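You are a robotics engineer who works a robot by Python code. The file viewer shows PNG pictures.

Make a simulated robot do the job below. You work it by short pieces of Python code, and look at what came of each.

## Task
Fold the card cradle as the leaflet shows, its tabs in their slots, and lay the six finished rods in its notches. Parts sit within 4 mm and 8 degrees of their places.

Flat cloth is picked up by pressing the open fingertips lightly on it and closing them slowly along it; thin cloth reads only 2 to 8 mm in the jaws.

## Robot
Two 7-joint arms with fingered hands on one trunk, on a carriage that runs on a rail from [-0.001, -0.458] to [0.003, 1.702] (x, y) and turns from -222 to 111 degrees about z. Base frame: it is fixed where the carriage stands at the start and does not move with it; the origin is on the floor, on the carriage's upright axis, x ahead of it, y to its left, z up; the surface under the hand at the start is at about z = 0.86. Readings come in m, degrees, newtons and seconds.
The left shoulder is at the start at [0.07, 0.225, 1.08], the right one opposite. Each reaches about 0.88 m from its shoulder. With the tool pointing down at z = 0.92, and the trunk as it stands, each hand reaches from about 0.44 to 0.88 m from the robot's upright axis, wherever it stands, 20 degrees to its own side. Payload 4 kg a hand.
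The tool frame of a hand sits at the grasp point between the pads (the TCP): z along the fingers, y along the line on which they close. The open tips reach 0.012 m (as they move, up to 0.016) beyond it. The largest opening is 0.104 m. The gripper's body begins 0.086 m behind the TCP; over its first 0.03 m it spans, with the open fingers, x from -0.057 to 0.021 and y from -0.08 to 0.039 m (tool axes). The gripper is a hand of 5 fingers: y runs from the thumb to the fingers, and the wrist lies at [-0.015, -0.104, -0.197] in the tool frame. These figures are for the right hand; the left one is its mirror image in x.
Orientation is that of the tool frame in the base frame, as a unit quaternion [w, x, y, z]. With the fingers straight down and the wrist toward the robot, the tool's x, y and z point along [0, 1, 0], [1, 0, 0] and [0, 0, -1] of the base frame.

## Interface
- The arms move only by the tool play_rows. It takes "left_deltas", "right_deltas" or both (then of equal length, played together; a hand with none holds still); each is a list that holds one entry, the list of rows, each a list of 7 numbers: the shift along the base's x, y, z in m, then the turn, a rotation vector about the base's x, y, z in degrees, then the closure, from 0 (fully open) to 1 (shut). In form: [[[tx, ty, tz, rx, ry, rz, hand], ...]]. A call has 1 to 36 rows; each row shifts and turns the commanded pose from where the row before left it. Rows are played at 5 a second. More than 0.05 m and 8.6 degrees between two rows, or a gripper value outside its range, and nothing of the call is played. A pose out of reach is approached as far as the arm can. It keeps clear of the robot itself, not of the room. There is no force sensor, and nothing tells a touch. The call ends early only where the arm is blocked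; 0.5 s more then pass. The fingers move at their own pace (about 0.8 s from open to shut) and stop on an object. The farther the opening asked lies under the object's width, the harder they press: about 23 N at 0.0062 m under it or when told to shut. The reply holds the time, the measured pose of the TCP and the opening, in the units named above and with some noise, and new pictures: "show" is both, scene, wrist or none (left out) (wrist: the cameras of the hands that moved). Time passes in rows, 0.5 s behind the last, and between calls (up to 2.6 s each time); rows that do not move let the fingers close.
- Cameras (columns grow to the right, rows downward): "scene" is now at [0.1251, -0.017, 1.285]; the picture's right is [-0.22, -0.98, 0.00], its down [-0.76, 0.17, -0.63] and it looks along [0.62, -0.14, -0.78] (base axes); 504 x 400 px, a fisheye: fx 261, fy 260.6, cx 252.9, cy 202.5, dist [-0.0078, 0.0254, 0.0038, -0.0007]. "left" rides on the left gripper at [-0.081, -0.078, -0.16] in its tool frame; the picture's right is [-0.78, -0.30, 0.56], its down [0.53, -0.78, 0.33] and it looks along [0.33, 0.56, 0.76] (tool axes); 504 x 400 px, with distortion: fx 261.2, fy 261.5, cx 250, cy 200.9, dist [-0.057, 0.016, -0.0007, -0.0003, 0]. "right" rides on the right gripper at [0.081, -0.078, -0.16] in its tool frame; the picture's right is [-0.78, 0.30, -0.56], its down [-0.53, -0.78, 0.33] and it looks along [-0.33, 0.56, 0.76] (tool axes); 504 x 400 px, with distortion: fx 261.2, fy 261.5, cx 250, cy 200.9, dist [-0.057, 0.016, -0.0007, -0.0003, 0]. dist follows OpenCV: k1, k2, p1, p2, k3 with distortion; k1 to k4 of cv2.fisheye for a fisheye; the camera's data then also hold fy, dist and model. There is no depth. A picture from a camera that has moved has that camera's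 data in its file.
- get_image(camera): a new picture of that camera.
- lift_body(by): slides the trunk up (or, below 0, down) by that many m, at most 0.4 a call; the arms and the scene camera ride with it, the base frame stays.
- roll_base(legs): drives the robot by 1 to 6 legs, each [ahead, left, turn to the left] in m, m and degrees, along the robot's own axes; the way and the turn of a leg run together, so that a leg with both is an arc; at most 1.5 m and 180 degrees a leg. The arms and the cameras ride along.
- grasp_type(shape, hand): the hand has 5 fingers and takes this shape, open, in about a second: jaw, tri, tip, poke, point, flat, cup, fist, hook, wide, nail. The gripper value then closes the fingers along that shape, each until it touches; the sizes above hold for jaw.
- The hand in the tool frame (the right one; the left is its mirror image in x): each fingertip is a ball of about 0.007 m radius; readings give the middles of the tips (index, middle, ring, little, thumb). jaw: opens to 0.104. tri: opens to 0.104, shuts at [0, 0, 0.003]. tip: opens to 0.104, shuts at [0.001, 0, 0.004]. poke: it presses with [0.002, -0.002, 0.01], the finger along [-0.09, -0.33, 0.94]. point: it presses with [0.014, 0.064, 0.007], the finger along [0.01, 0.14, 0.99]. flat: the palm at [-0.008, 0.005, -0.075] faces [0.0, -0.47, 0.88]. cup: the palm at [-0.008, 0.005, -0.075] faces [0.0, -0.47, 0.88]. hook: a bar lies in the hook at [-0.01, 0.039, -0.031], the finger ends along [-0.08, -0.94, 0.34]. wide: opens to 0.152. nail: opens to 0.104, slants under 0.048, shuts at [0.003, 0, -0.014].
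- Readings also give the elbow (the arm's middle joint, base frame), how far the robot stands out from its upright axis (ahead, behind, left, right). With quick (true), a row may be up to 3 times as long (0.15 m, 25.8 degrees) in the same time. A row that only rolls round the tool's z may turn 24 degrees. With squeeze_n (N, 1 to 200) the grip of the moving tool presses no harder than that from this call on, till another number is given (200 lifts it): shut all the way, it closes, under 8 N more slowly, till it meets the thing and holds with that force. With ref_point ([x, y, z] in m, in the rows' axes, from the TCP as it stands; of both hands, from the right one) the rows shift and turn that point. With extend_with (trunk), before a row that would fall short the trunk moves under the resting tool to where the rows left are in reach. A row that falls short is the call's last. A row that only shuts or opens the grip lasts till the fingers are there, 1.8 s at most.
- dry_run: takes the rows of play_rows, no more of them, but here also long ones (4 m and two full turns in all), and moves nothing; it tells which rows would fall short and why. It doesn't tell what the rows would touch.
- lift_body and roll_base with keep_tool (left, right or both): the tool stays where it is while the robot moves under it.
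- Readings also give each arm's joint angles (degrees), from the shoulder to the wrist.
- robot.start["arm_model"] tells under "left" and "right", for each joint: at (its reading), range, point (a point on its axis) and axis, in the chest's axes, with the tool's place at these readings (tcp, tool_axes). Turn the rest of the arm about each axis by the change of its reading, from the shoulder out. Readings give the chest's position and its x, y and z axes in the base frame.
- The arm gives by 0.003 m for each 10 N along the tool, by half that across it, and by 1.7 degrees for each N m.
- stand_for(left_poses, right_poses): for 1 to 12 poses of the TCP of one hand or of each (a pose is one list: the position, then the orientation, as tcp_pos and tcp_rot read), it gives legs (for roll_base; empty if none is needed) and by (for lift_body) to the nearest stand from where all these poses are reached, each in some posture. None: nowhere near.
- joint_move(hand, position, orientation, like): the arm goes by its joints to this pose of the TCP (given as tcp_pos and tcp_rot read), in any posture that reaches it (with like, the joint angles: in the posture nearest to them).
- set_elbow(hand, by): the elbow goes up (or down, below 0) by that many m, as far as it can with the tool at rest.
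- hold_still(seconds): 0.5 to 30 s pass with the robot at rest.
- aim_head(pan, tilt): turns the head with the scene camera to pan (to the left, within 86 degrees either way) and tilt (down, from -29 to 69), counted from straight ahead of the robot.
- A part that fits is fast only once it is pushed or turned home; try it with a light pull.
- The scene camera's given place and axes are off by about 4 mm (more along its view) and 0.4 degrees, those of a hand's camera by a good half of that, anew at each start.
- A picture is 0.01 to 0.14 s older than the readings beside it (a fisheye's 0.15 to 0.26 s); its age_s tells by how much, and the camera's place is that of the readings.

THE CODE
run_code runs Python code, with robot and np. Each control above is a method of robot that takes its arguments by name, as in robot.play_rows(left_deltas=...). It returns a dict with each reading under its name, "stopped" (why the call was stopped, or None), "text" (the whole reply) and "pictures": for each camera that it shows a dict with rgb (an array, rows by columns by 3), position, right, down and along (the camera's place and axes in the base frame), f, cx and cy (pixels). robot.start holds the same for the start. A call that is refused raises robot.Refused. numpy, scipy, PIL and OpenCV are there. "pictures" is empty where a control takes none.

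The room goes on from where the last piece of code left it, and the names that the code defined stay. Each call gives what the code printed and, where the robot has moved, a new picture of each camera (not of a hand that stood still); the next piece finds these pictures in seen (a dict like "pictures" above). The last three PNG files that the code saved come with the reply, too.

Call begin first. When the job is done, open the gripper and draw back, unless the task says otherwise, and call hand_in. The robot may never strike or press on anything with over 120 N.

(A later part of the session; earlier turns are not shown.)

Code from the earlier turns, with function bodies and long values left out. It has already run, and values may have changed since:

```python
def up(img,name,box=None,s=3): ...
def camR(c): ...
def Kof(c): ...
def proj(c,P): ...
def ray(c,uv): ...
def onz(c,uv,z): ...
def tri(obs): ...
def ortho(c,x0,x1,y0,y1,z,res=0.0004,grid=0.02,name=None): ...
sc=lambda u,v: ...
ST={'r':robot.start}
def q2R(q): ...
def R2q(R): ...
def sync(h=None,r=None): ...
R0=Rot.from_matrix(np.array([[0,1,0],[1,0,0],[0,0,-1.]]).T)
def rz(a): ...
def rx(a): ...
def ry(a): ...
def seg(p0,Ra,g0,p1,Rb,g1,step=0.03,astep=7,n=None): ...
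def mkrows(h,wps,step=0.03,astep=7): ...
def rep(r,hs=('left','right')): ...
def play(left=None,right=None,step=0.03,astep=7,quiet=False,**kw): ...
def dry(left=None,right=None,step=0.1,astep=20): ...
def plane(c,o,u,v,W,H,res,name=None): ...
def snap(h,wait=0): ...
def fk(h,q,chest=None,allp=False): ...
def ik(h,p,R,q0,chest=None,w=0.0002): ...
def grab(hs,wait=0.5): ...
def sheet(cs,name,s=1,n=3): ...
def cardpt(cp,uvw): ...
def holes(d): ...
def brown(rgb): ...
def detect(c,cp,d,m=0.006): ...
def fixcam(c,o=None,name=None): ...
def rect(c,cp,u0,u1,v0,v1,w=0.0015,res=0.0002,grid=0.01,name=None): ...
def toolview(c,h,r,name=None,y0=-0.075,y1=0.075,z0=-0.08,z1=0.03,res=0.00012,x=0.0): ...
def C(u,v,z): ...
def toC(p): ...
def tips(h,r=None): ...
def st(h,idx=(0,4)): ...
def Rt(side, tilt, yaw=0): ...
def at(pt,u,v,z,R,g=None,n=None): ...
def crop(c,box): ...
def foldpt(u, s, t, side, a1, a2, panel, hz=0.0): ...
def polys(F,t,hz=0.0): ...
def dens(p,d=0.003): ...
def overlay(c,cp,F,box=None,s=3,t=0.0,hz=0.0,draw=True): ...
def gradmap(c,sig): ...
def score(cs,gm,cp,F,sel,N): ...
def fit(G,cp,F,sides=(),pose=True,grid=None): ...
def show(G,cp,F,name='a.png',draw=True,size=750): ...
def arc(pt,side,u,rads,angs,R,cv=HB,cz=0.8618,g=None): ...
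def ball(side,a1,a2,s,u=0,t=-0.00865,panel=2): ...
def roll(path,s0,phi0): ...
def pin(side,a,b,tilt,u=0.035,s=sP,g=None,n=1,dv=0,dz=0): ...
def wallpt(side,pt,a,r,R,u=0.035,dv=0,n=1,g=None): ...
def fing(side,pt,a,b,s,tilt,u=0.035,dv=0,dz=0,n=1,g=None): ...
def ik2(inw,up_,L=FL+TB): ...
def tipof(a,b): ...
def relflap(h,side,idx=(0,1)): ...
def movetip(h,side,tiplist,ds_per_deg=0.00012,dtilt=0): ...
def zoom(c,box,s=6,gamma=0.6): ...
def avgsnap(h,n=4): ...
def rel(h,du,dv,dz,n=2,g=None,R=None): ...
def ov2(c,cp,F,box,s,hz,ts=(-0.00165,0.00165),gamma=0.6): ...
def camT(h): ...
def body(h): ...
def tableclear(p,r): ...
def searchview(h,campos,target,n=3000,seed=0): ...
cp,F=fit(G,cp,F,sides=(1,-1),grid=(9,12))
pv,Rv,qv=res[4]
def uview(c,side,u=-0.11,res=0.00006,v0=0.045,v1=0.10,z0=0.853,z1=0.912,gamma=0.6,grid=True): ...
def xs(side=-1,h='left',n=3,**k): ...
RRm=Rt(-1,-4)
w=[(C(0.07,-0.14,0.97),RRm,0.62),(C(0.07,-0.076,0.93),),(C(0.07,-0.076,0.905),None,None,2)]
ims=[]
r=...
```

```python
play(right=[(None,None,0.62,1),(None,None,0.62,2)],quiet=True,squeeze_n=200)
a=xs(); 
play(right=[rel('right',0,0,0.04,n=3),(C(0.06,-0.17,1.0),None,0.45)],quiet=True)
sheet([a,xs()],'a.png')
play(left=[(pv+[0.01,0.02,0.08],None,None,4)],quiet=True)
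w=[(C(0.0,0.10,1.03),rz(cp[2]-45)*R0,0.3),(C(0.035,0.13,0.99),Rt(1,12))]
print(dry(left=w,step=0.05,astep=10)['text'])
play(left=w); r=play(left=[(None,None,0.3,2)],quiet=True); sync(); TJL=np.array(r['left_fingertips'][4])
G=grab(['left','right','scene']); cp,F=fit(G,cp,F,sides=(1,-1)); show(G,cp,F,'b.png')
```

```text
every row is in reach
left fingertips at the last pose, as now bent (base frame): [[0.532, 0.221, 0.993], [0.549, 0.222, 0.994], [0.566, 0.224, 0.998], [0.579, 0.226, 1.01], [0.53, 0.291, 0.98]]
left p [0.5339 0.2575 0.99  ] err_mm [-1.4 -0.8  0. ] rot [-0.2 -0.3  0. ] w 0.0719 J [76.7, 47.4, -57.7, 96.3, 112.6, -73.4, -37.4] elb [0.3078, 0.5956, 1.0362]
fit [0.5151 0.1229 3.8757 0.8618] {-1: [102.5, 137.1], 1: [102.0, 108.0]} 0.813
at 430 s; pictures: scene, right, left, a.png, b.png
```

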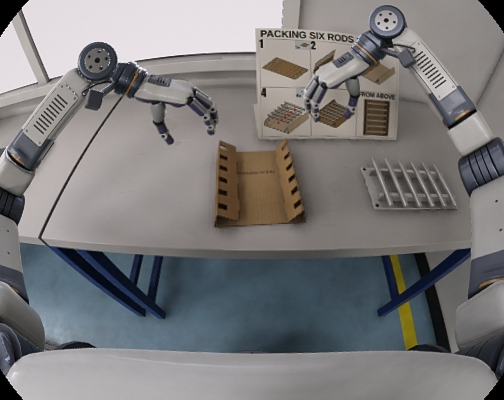

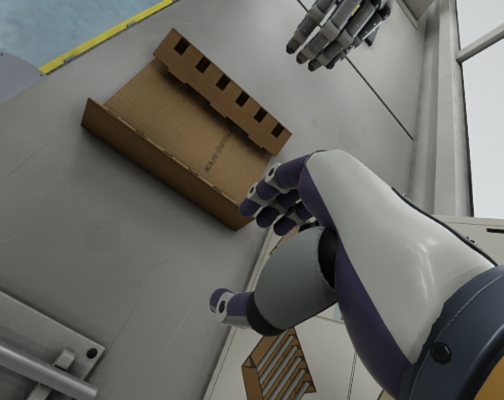

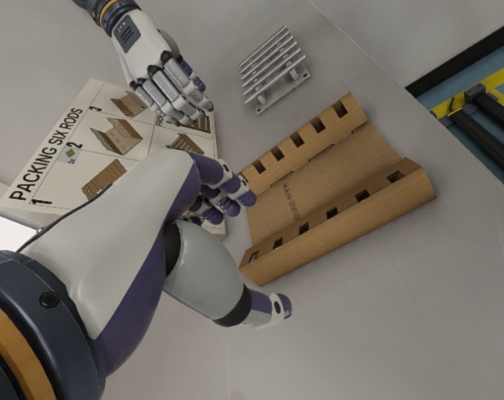

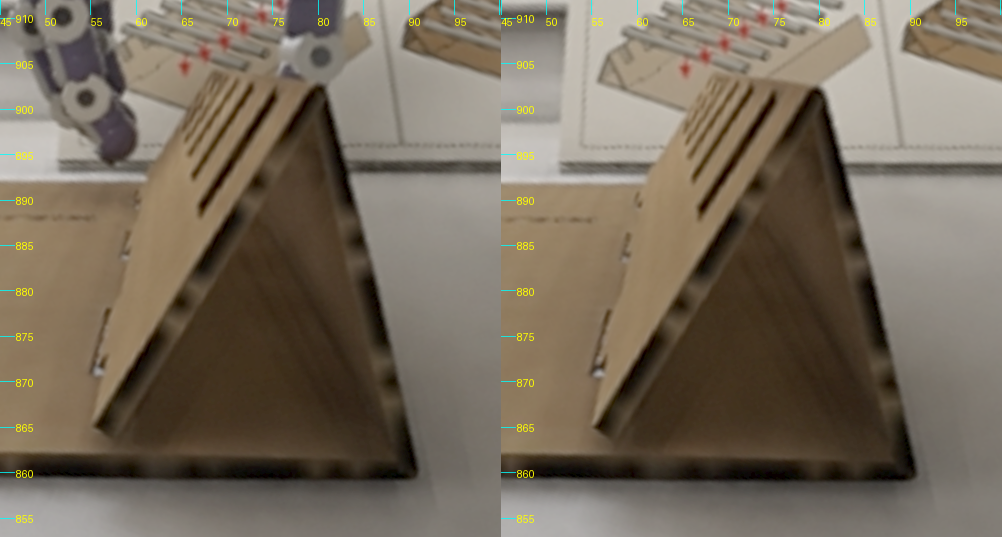

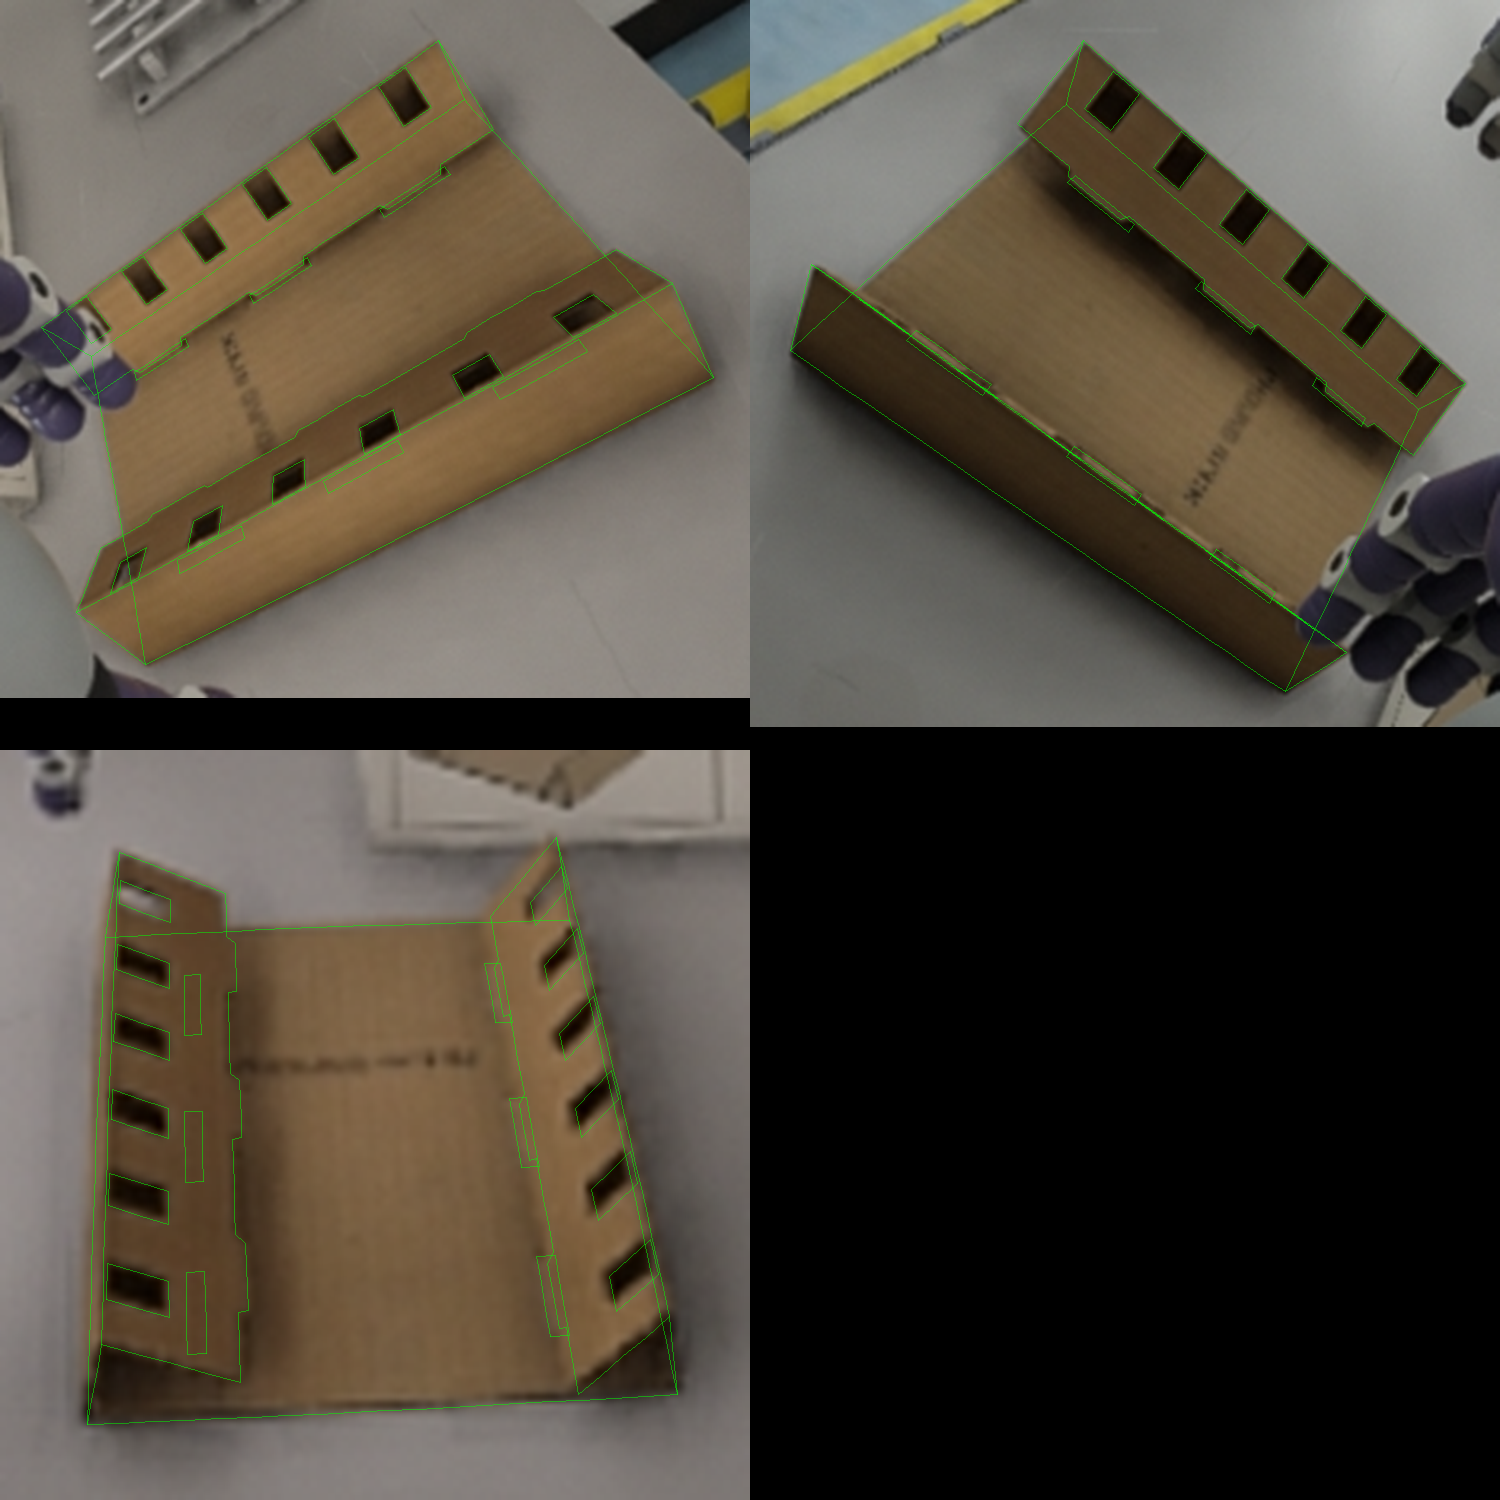

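```python
import inspect
G=grab(['scene','left','right'])
cp,F=fit(G,cp,F,sides=(1,-1))
show(G,cp,F,'a.png')
sheet(list(G.values()),'b.png',s=1.5,n=2)
print(ST['r']['text'])
```

```text
fit [0.5151 0.1229 3.8486 0.8618] {-1: [102.5, 137.2], 1: [102.5, 107.9]} 0.81
time_s: 430.2
left_tcp_pos: [0.5336, 0.2573, 0.9903]
left_tcp_rot: [0.104, 0.993, 0.054, 0.008]
left_gripper_width: 0.0719
left_shape: jaw
left_fingertips: [[-0.0062, 0.043, 0.004], [0.0115, 0.0426, 0.0036], [0.0276, 0.0444, 0.0003], [0.0417, 0.0417, -0.0125], [0.0003, -0.0435, 0.0029]]
left_joint angles: [76.9, 47.4, -57.8, 96.3, 112.4, -73.4, -37.1]
left_elbow: [0.3056, 0.5973, 1.0394]
right_tcp_pos: [0.5925, -0.0373, 1.0023]
right_tcp_rot: [0.004, -0.052, 0.998, -0.036]
right_gripper_width: 0.0556
right_shape: jaw
right_fingertips: [[0.0058, 0.0351, 0.0024], [-0.0113, 0.0351, 0.0034], [-0.0263, 0.0364, 0.0013], [-0.0433, 0.0391, -0.0117], [0.0003, -0.0369, 0.0035]]
right_joint angles: [86.9, 34.1, -61.0, 70.9, 106.8, -97.0, -54.5]
right_elbow: [0.3604, -0.2694, 1.0755]
trunk travel left (down, up): [-0.575, 0.365]
robot x, y, heading: [-0.001, 0.1325, -0.0]
stands out: [0.671, 0.228, 1.791, 0.81]
chest position: [-0.0013, 0.1317, 1.0814]
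chest axes: [[1.0, 0.0002, 0.0], [-0.0002, 1.0, 0.0], [0.0, 0.0, 1.0]]
head pan, tilt: [0.0, 52.0]
at 430 s; pictures: scene, a.png, b.png
```

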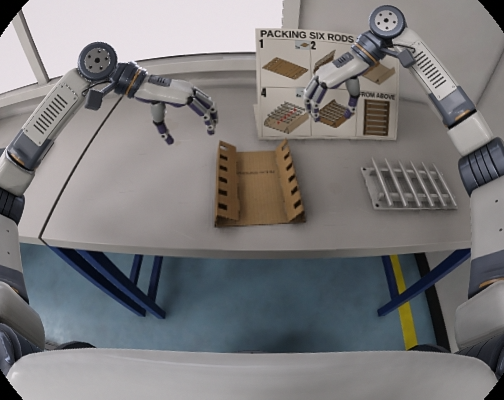

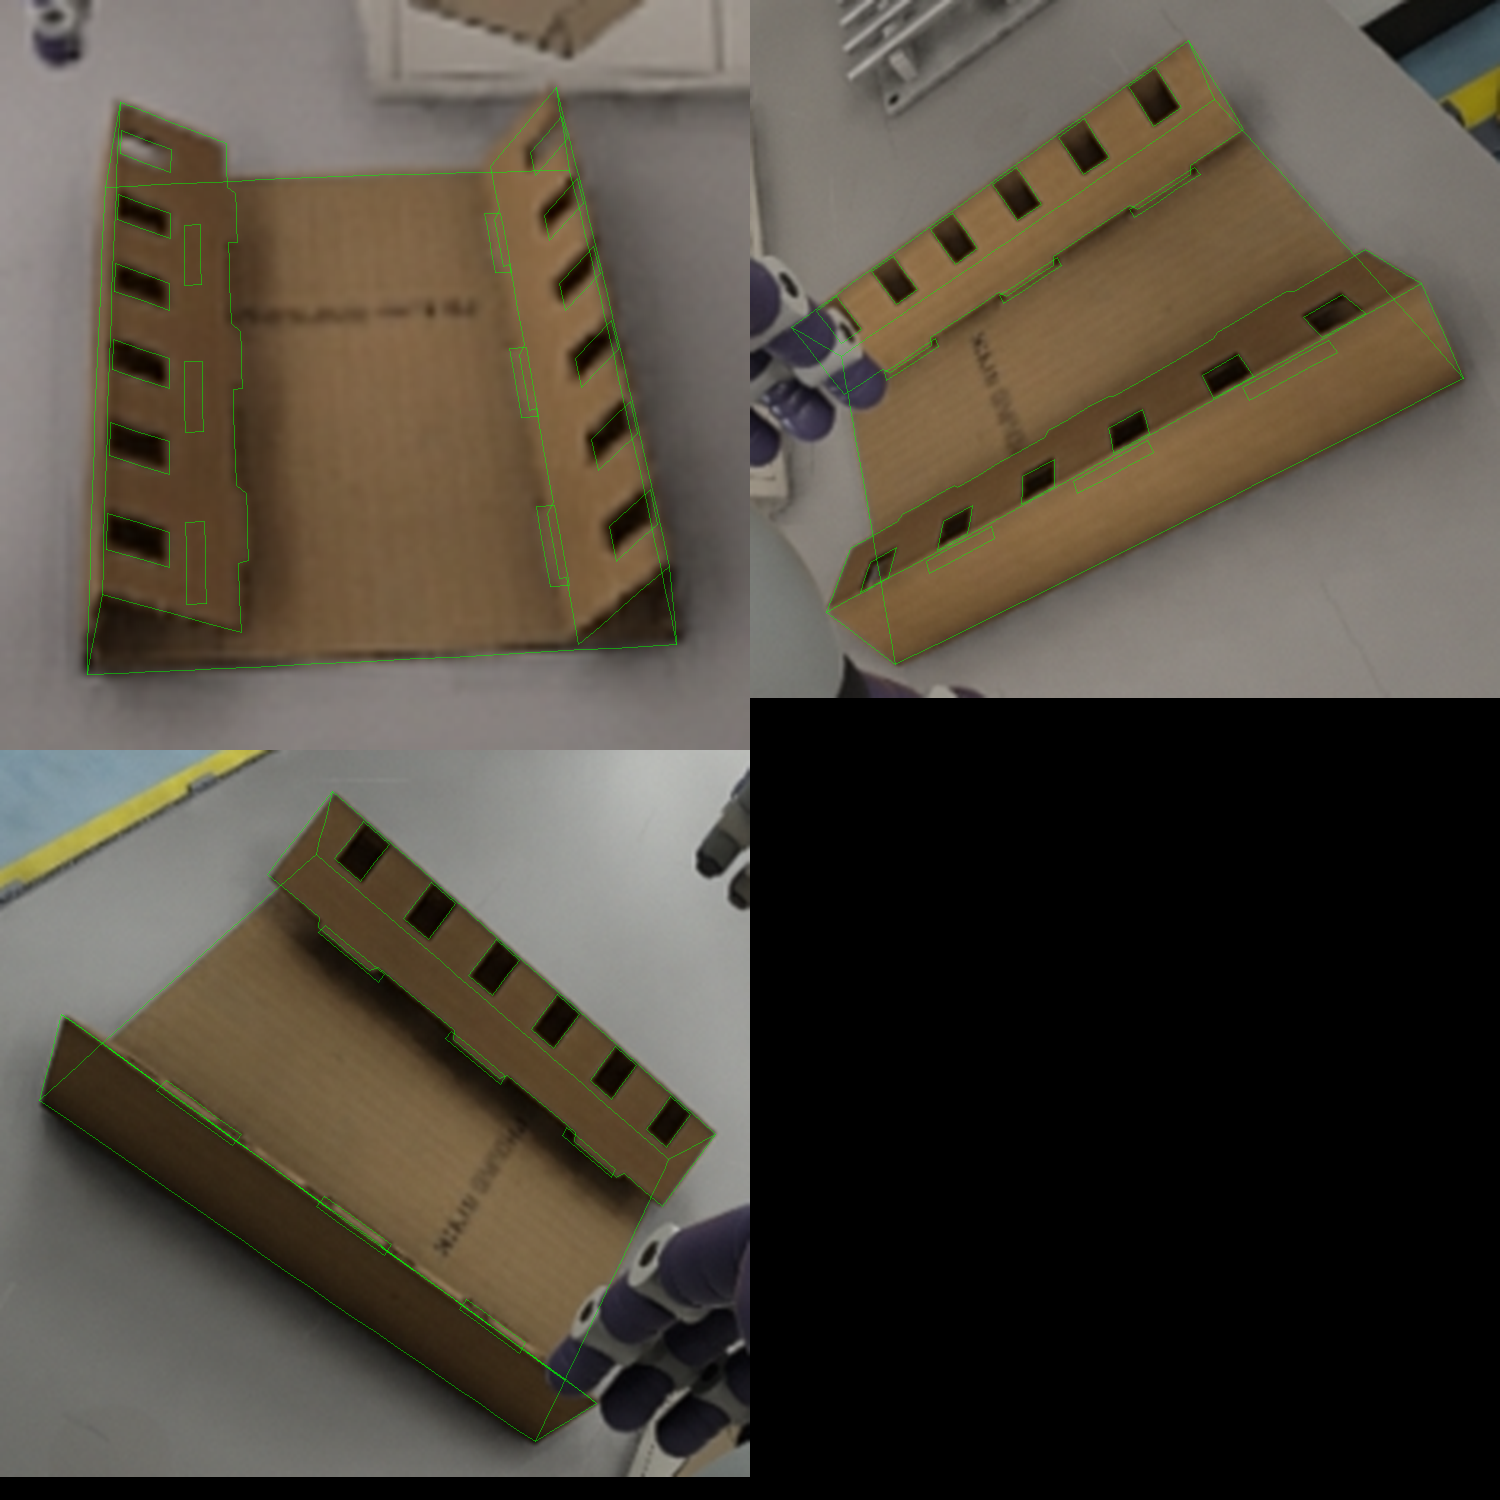

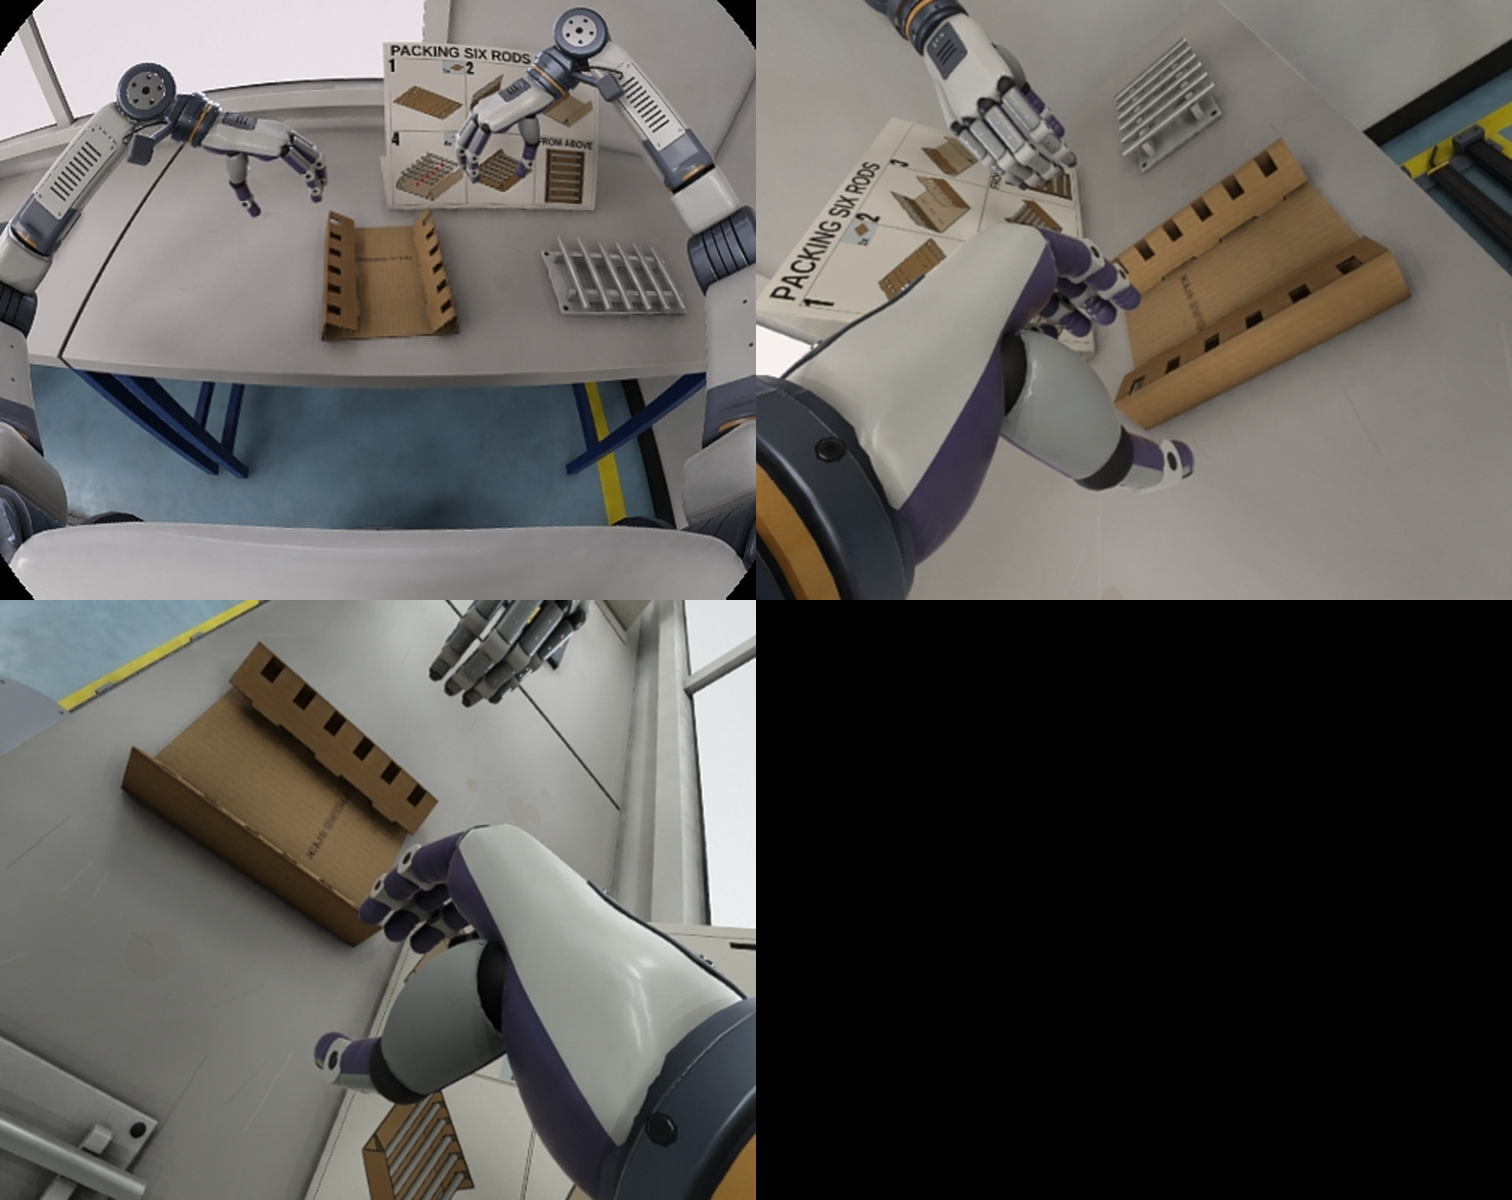

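```python
Rh=rz(cp[2]+20)*R0
w=[(C(-0.057,-0.02,1.0),Rh,0.45,None),(C(-0.057,-0.02,0.92),Rh,0.45,None),(C(-0.057,-0.02,0.877),Rh,0.45,None)]
print(dry(right=w)['text'][:800])
play(right=w[:2])
st('right',(0,1,2,3,4))
```

```text
every row is in reach
right fingertips at the last pose, as now bent (base frame): [[0.491, 0.12, 0.873], [0.499, 0.105, 0.873], [0.505, 0.09, 0.876], [0.514, 0.077, 0.889], [0.428, 0.085, 0.875]]
right p [0.4612 0.1011 0.9227] err_mm [1.6 2.  2.7] rot [0.  0.3 0.4] w 0.0556 J [86.2, 34.6, -77.5, 126.0, 60.0, -85.0, 65.7] elb [0.3633, -0.2708, 1.0647]
r cmd [-57. -20. 920.] err [1.7 1.8 2.7] tips [(-23.8, 0.5, 918.8), (-18.4, -16.5, 919.1), (-12.0, -30.1, 921.2), (-3.5, -45.1, 934.2), (-90.0, -30.7, 919.3)] tool [(6.5, 36.0, 3.8), (-11.3, 35.1, 3.4), (-26.3, 36.4, 1.3), (-43.3, 39.1, -11.7), (0.3, -36.9, 3.5)]
at 434 s; pictures: scene, right
```

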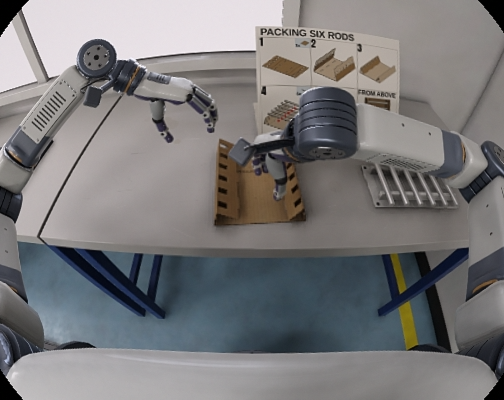

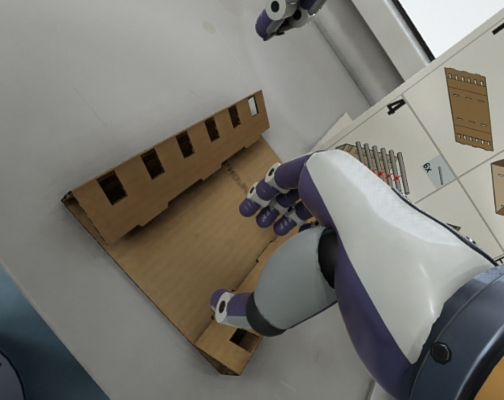

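```python
sync('right')
play(right=[(C(-0.057,-0.02,0.879),Rh,0.45,3),(C(-0.057,-0.02,0.866),Rh,0.45,3)],quiet=True)
st('right',(0,1,2,3,4))
R12=Rt(1,12)
w=[wallpt(1,TJL,90,0.037,R12,dv=0.012,n=None,g=0.3)]
p0=w[0][0]
w=[(p0+[0,0,0.06],R12,0.3,None)]+w
print(dry(left=w)['text'][:800])
play(left=w,quiet=True); st('left',(0,1,2,3,4))
G=grab(['scene','left','right'])
cp,F=fit(G,cp,F,sides=(1,-1))
show(G,cp,F,'a.png')
```

```text
r cmd [-57. -20. 866.] err [1.  0.3 8.2] tips [(-26.3, -2.8, 870.3), (-19.0, -18.1, 870.6), (-12.8, -32.2, 873.0), (-4.6, -47.3, 886.0), (-91.4, -32.6, 871.2)] tool [(6.0, 33.6, 4.0), (-10.9, 35.3, 3.7), (-26.3, 36.4, 1.3), (-43.3, 39.1, -11.7), (-0.2, -37.7, 2.9)]
every row is in reach
left fingertips at the last pose, as now bent (base frame): [[0.541, 0.149, 0.915], [0.558, 0.15, 0.916], [0.575, 0.151, 0.919], [0.589, 0.157, 0.931], [0.542, 0.235, 0.898]]
l cmd [ 34.7  68.2 910.7] err [ 0.1  1.2 -2.4] tips [(28.6, 26.5, 913.3), (45.9, 25.3, 915.0), (62.4, 25.9, 917.4), (76.4, 31.2, 929.5), (35.2, 111.3, 896.5)] tool [(-6.2, 43.0, 4.0), (11.1, 44.5, 2.7), (27.6, 44.4, 0.3), (41.7, 41.7, -12.5), (0.3, -43.5, 2.9)]
fit [0.5155 0.1233 4.0245 0.8618] {-1: [103.3, 135.9], 1: [101.9, 107.6]} 0.674
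at 439 s; pictures: scene, right, left, a.png
```

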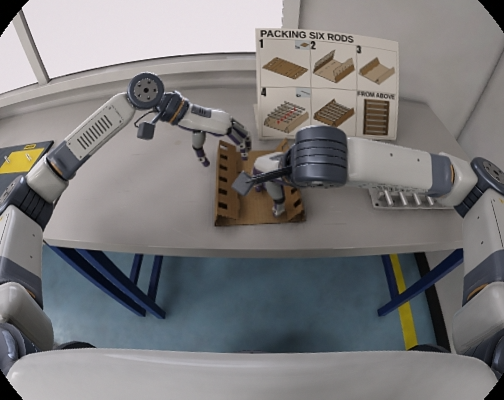

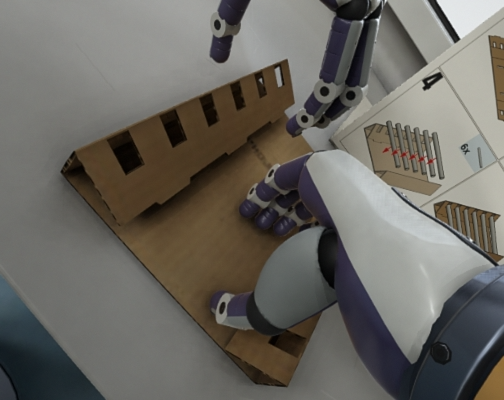

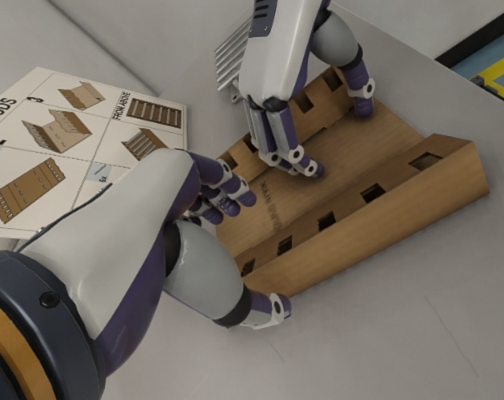

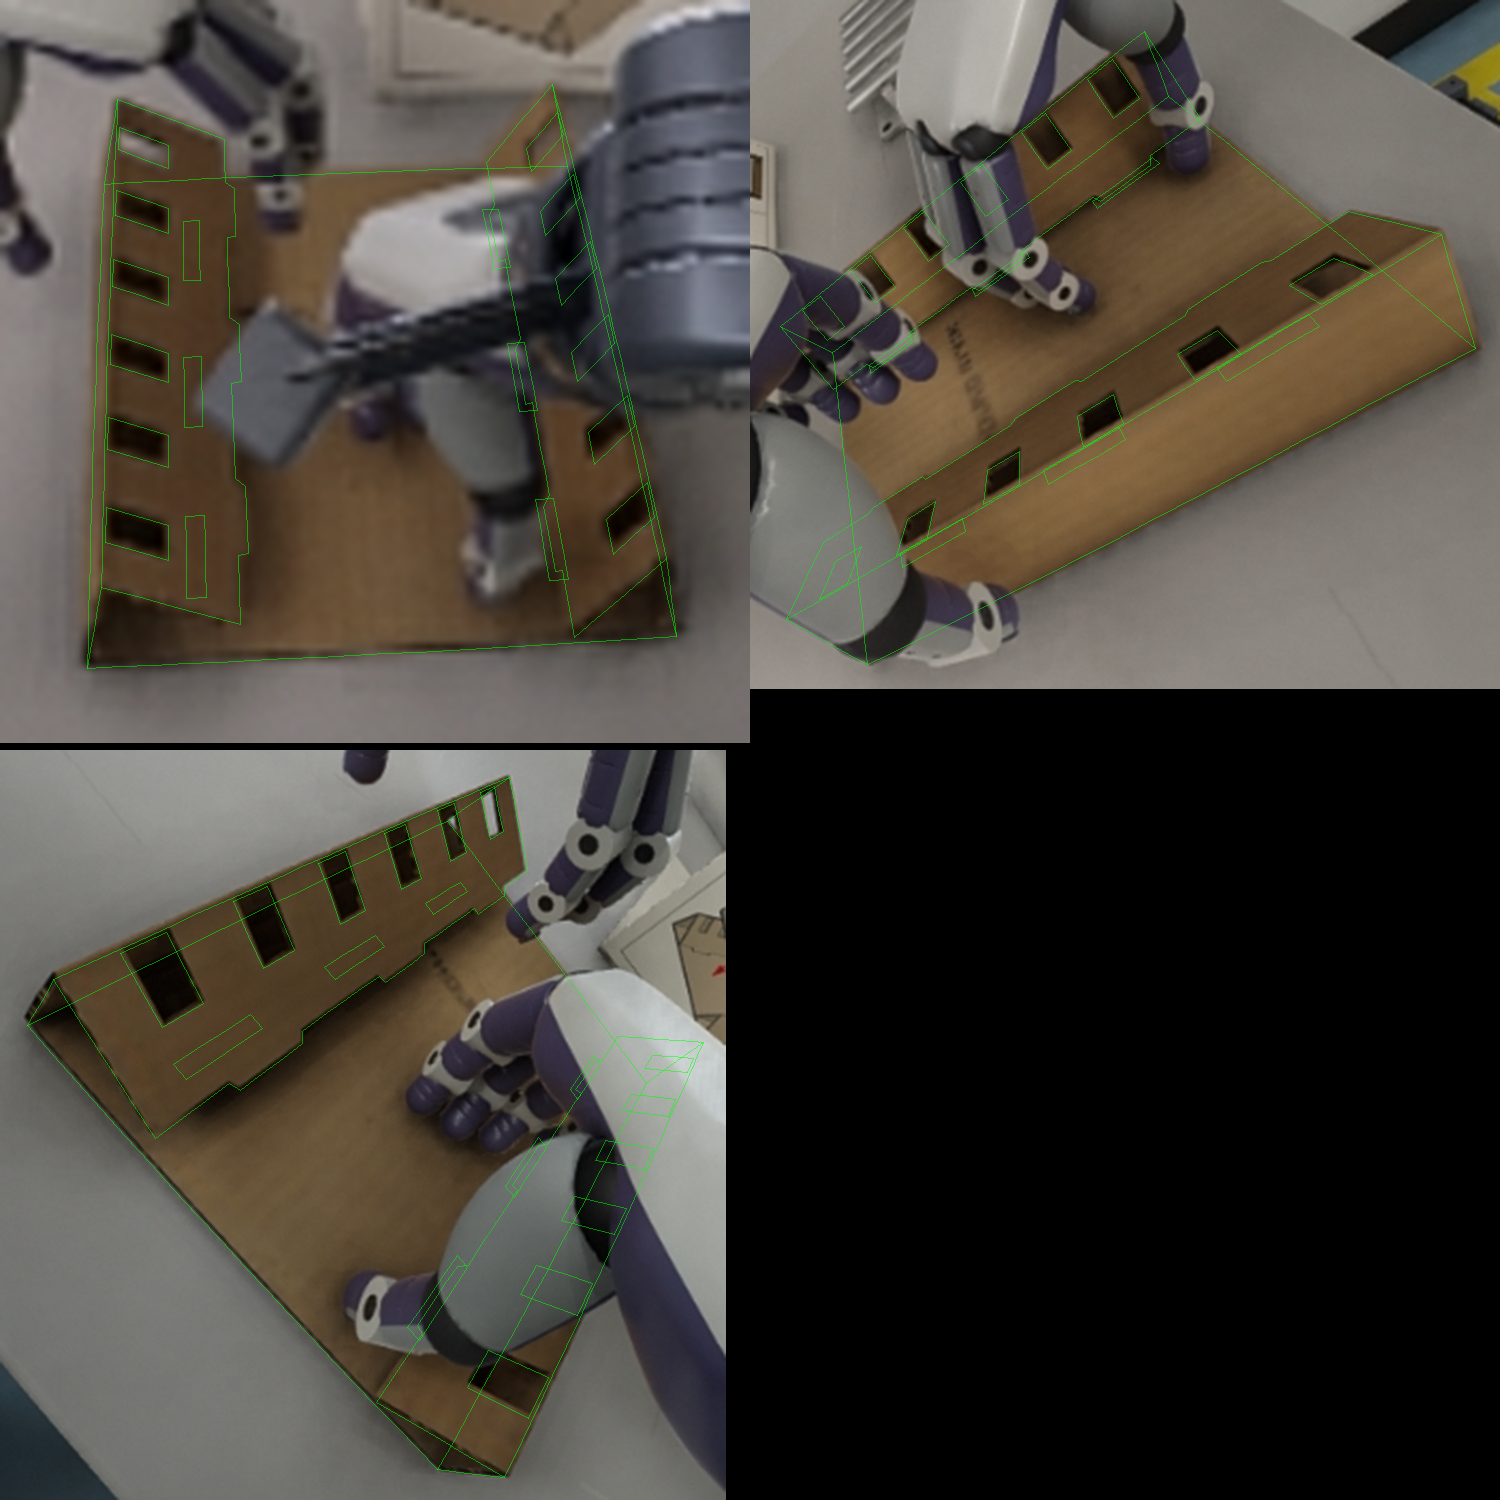

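```python
w=[]
for a in (96,102,108,114,120):
    f=(a-96)/52
    w.append(wallpt(1,TJL,a,0.037-0.003*f,Rt(1,12-6*f),dv=-0.002,n=2 if a>96 else 3))
play(left=w,quiet=True); st('left',(0,1,4))
G=grab(['left','right'])
F[1]=[118,104]
_,F=fit(G,cp,F,sides=(1,),pose=False,grid=(12,16))
show(G,cp,F,'a.png')
```

```text
l cmd [ 34.7  34.7 906.8] err [ 0.3  1.3 -0.4] tips [(28.7, -7.0, 909.2), (46.0, -8.3, 910.8), (34.5, 79.9, 895.5)] tool [(-6.2, 43.0, 4.0), (11.1, 44.5, 2.7), (-0.6, -45.0, 3.8)]
fit [0.5155 0.1233 4.0245 0.8618] {-1: [103.3, 135.9], 1: [121.5, 100.3]} 0.606
at 442 s; pictures: scene, left, a.png
```

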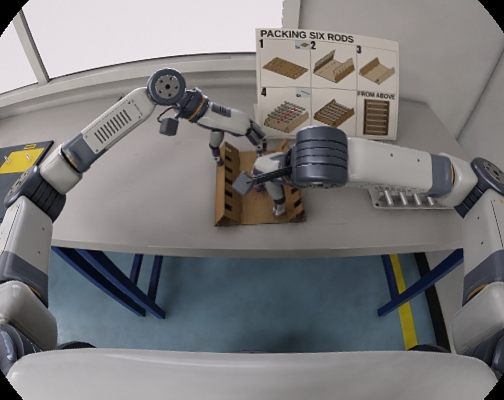

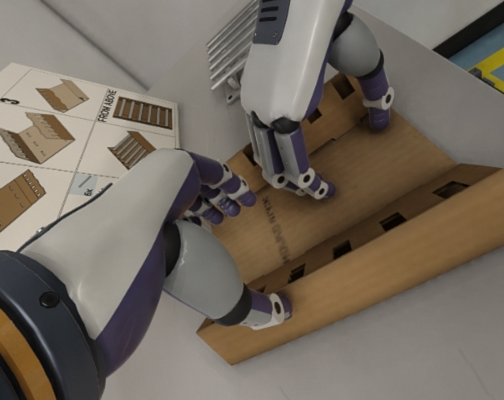

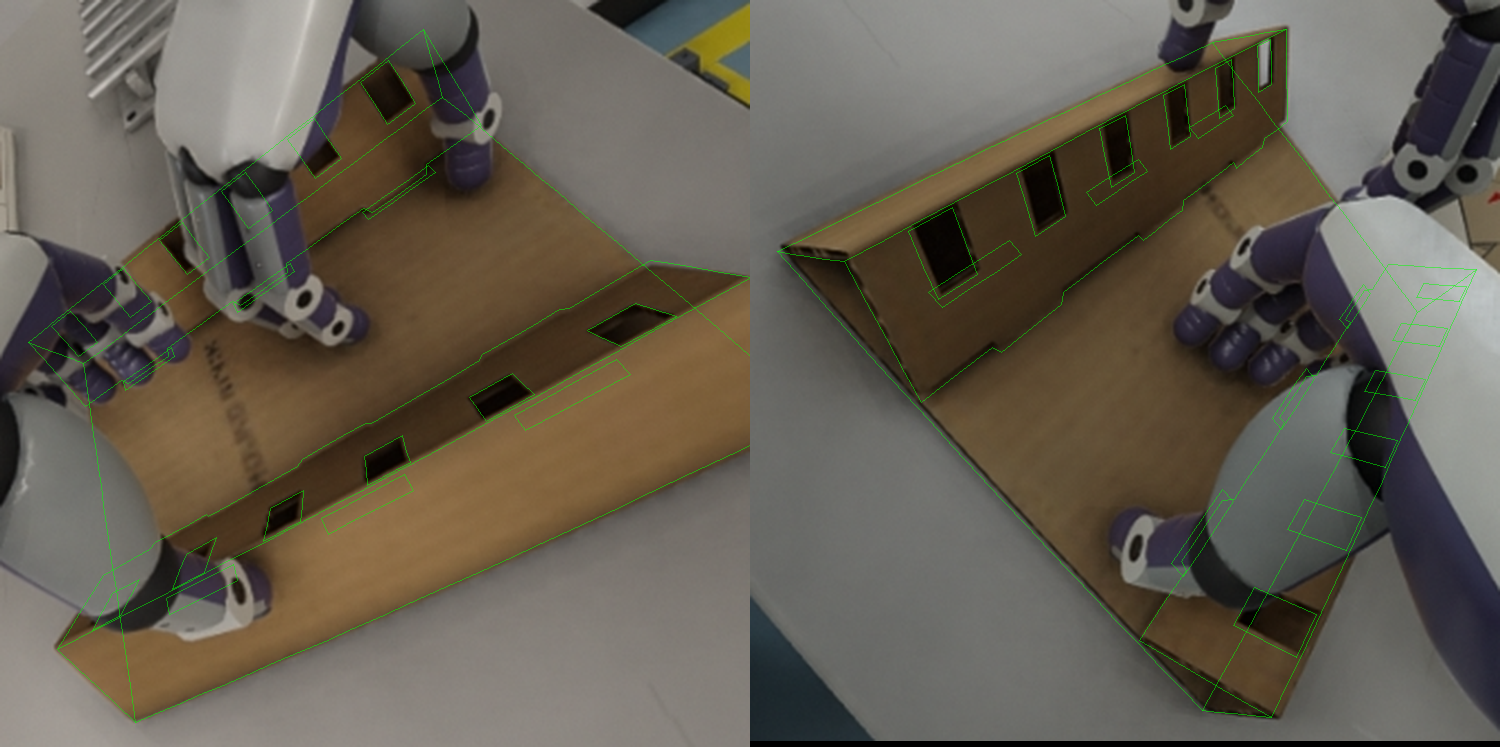

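```python
w=[]
for a in (125,130,134,138):
    f=(a-96)/52
    w.append(wallpt(1,TJL,a,0.037-0.003*f,Rt(1,12-6*f),dv=-0.002,n=2))
play(left=w,quiet=True); st('left',(0,1,4))
G=grab(['left','right'])
F[1]=[134,82]
_,F=fit(G,cp,F,sides=(1,),pose=False,grid=(12,16))
show(G,cp,F,'a.png')
```

```text
l cmd [ 34.7  24.8 899.7] err [0.1 3.  1.9] tips [(28.6, -15.4, 902.7), (45.9, -16.8, 904.2), (34.8, 72.6, 894.0)] tool [(-6.2, 43.0, 4.0), (11.1, 44.5, 2.7), (0.0, -45.4, 2.3)]
fit [0.5155 0.1233 4.0245 0.8618] {-1: [103.3, 135.9], 1: [132.0, 81.8]} 0.598
at 445 s; pictures: scene, left, a.png
```

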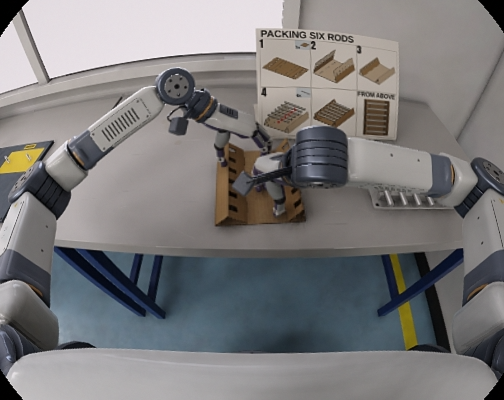

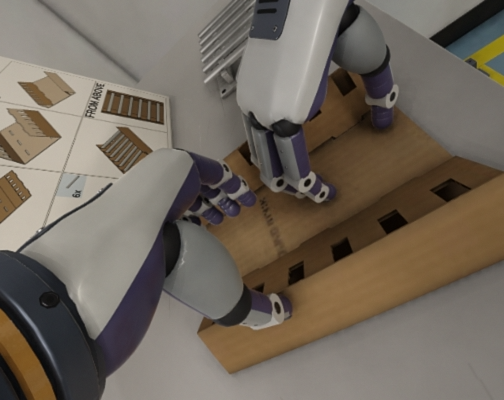

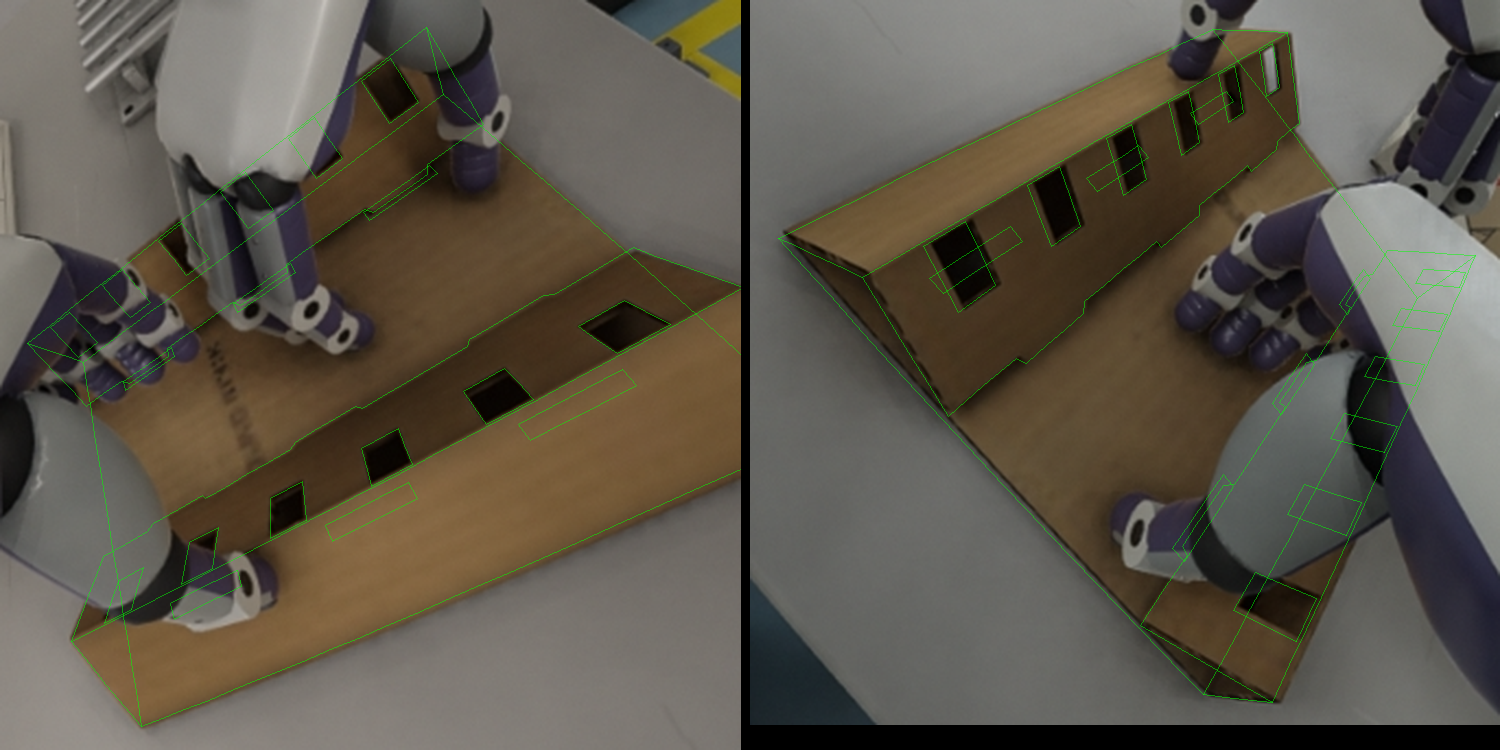

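```python
w=[]
for a in (142,146):
    f=(a-96)/52
    w.append(wallpt(1,TJL,a,0.037-0.003*f,Rt(1,12-6*f),dv=-0.002,n=2))
play(left=w,quiet=True); st('left',(0,1,4))
G=grab(['left','right'])
F[1]=[138,75]
_,F=fit(G,cp,F,sides=(1,),pose=False,grid=(6,12))
show(G,cp,F,'a.png')
```

```text
l cmd [ 34.7  21.1 895.7] err [-0.4  1.5  0.5] tips [(28.2, -20.5, 896.5), (45.5, -21.9, 898.0), (34.8, 67.0, 888.3)] tool [(-6.2, 43.0, 4.0), (11.1, 44.5, 2.7), (0.5, -44.9, 3.4)]
fit [0.5155 0.1233 4.0245 0.8618] {-1: [103.3, 135.9], 1: [139.4, 68.1]} 0.575
at 446 s; pictures: scene, left, a.png
```

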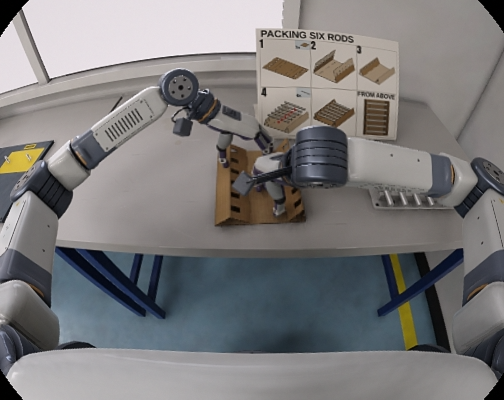

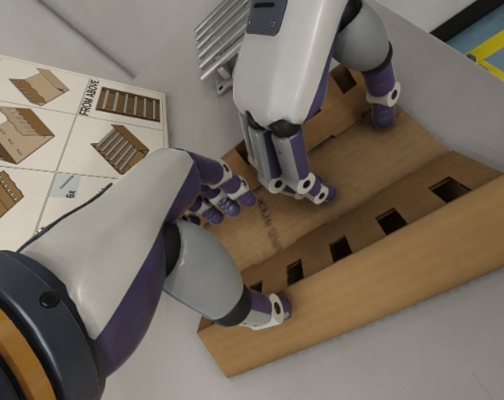

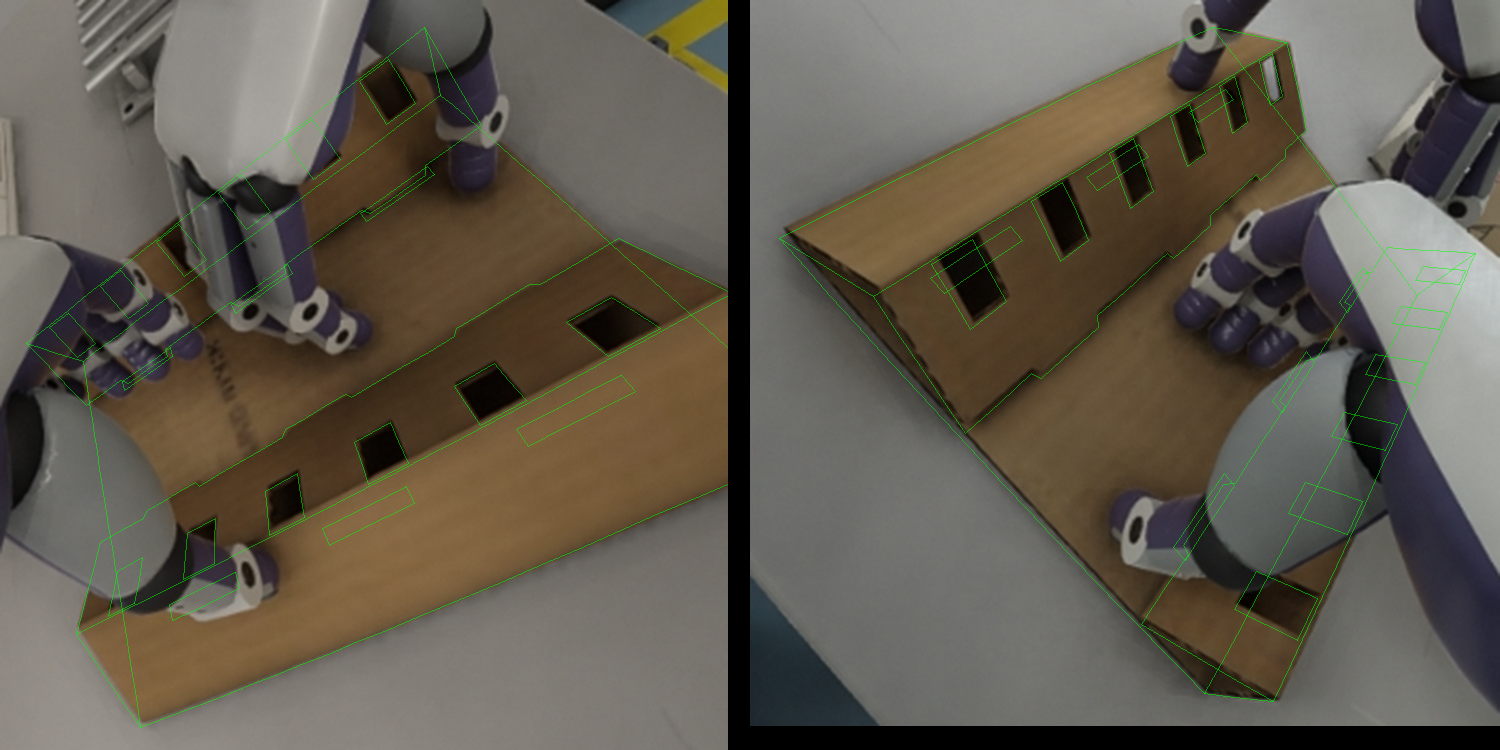

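```python
ST['r']=robot.hold_still(seconds=15)
w=[]
for a in (140,132,124,116,108,100,92):
    f=(a-96)/52
    w.append(wallpt(1,TJL,a,0.037-0.003*f,Rt(1,12-6*f),dv=-0.002 if a>105 else 0.004,n=1))
play(left=w,quiet=True); st('left',(0,1,4))
G=grab(['left','right'])
F[1]=[110,98]
_,F=fit(G,cp,F,sides=(1,),pose=False,grid=(12,20))
show(G,cp,F,'a.png')
```

```text
l cmd [ 34.7  59.  911.5] err [-2.4 -0.9  1. ] tips [(26.1, 15.2, 917.6), (43.4, 14.0, 919.3), (32.1, 100.5, 901.0)] tool [(-6.2, 43.0, 4.0), (11.1, 44.5, 2.7), (-0.2, -43.9, 2.3)]
fit [0.5155 0.1233 4.0245 0.8618] {-1: [103.3, 135.9], 1: [108.5, 82.0]} 0.57
at 464 s; pictures: scene, left, a.png
```

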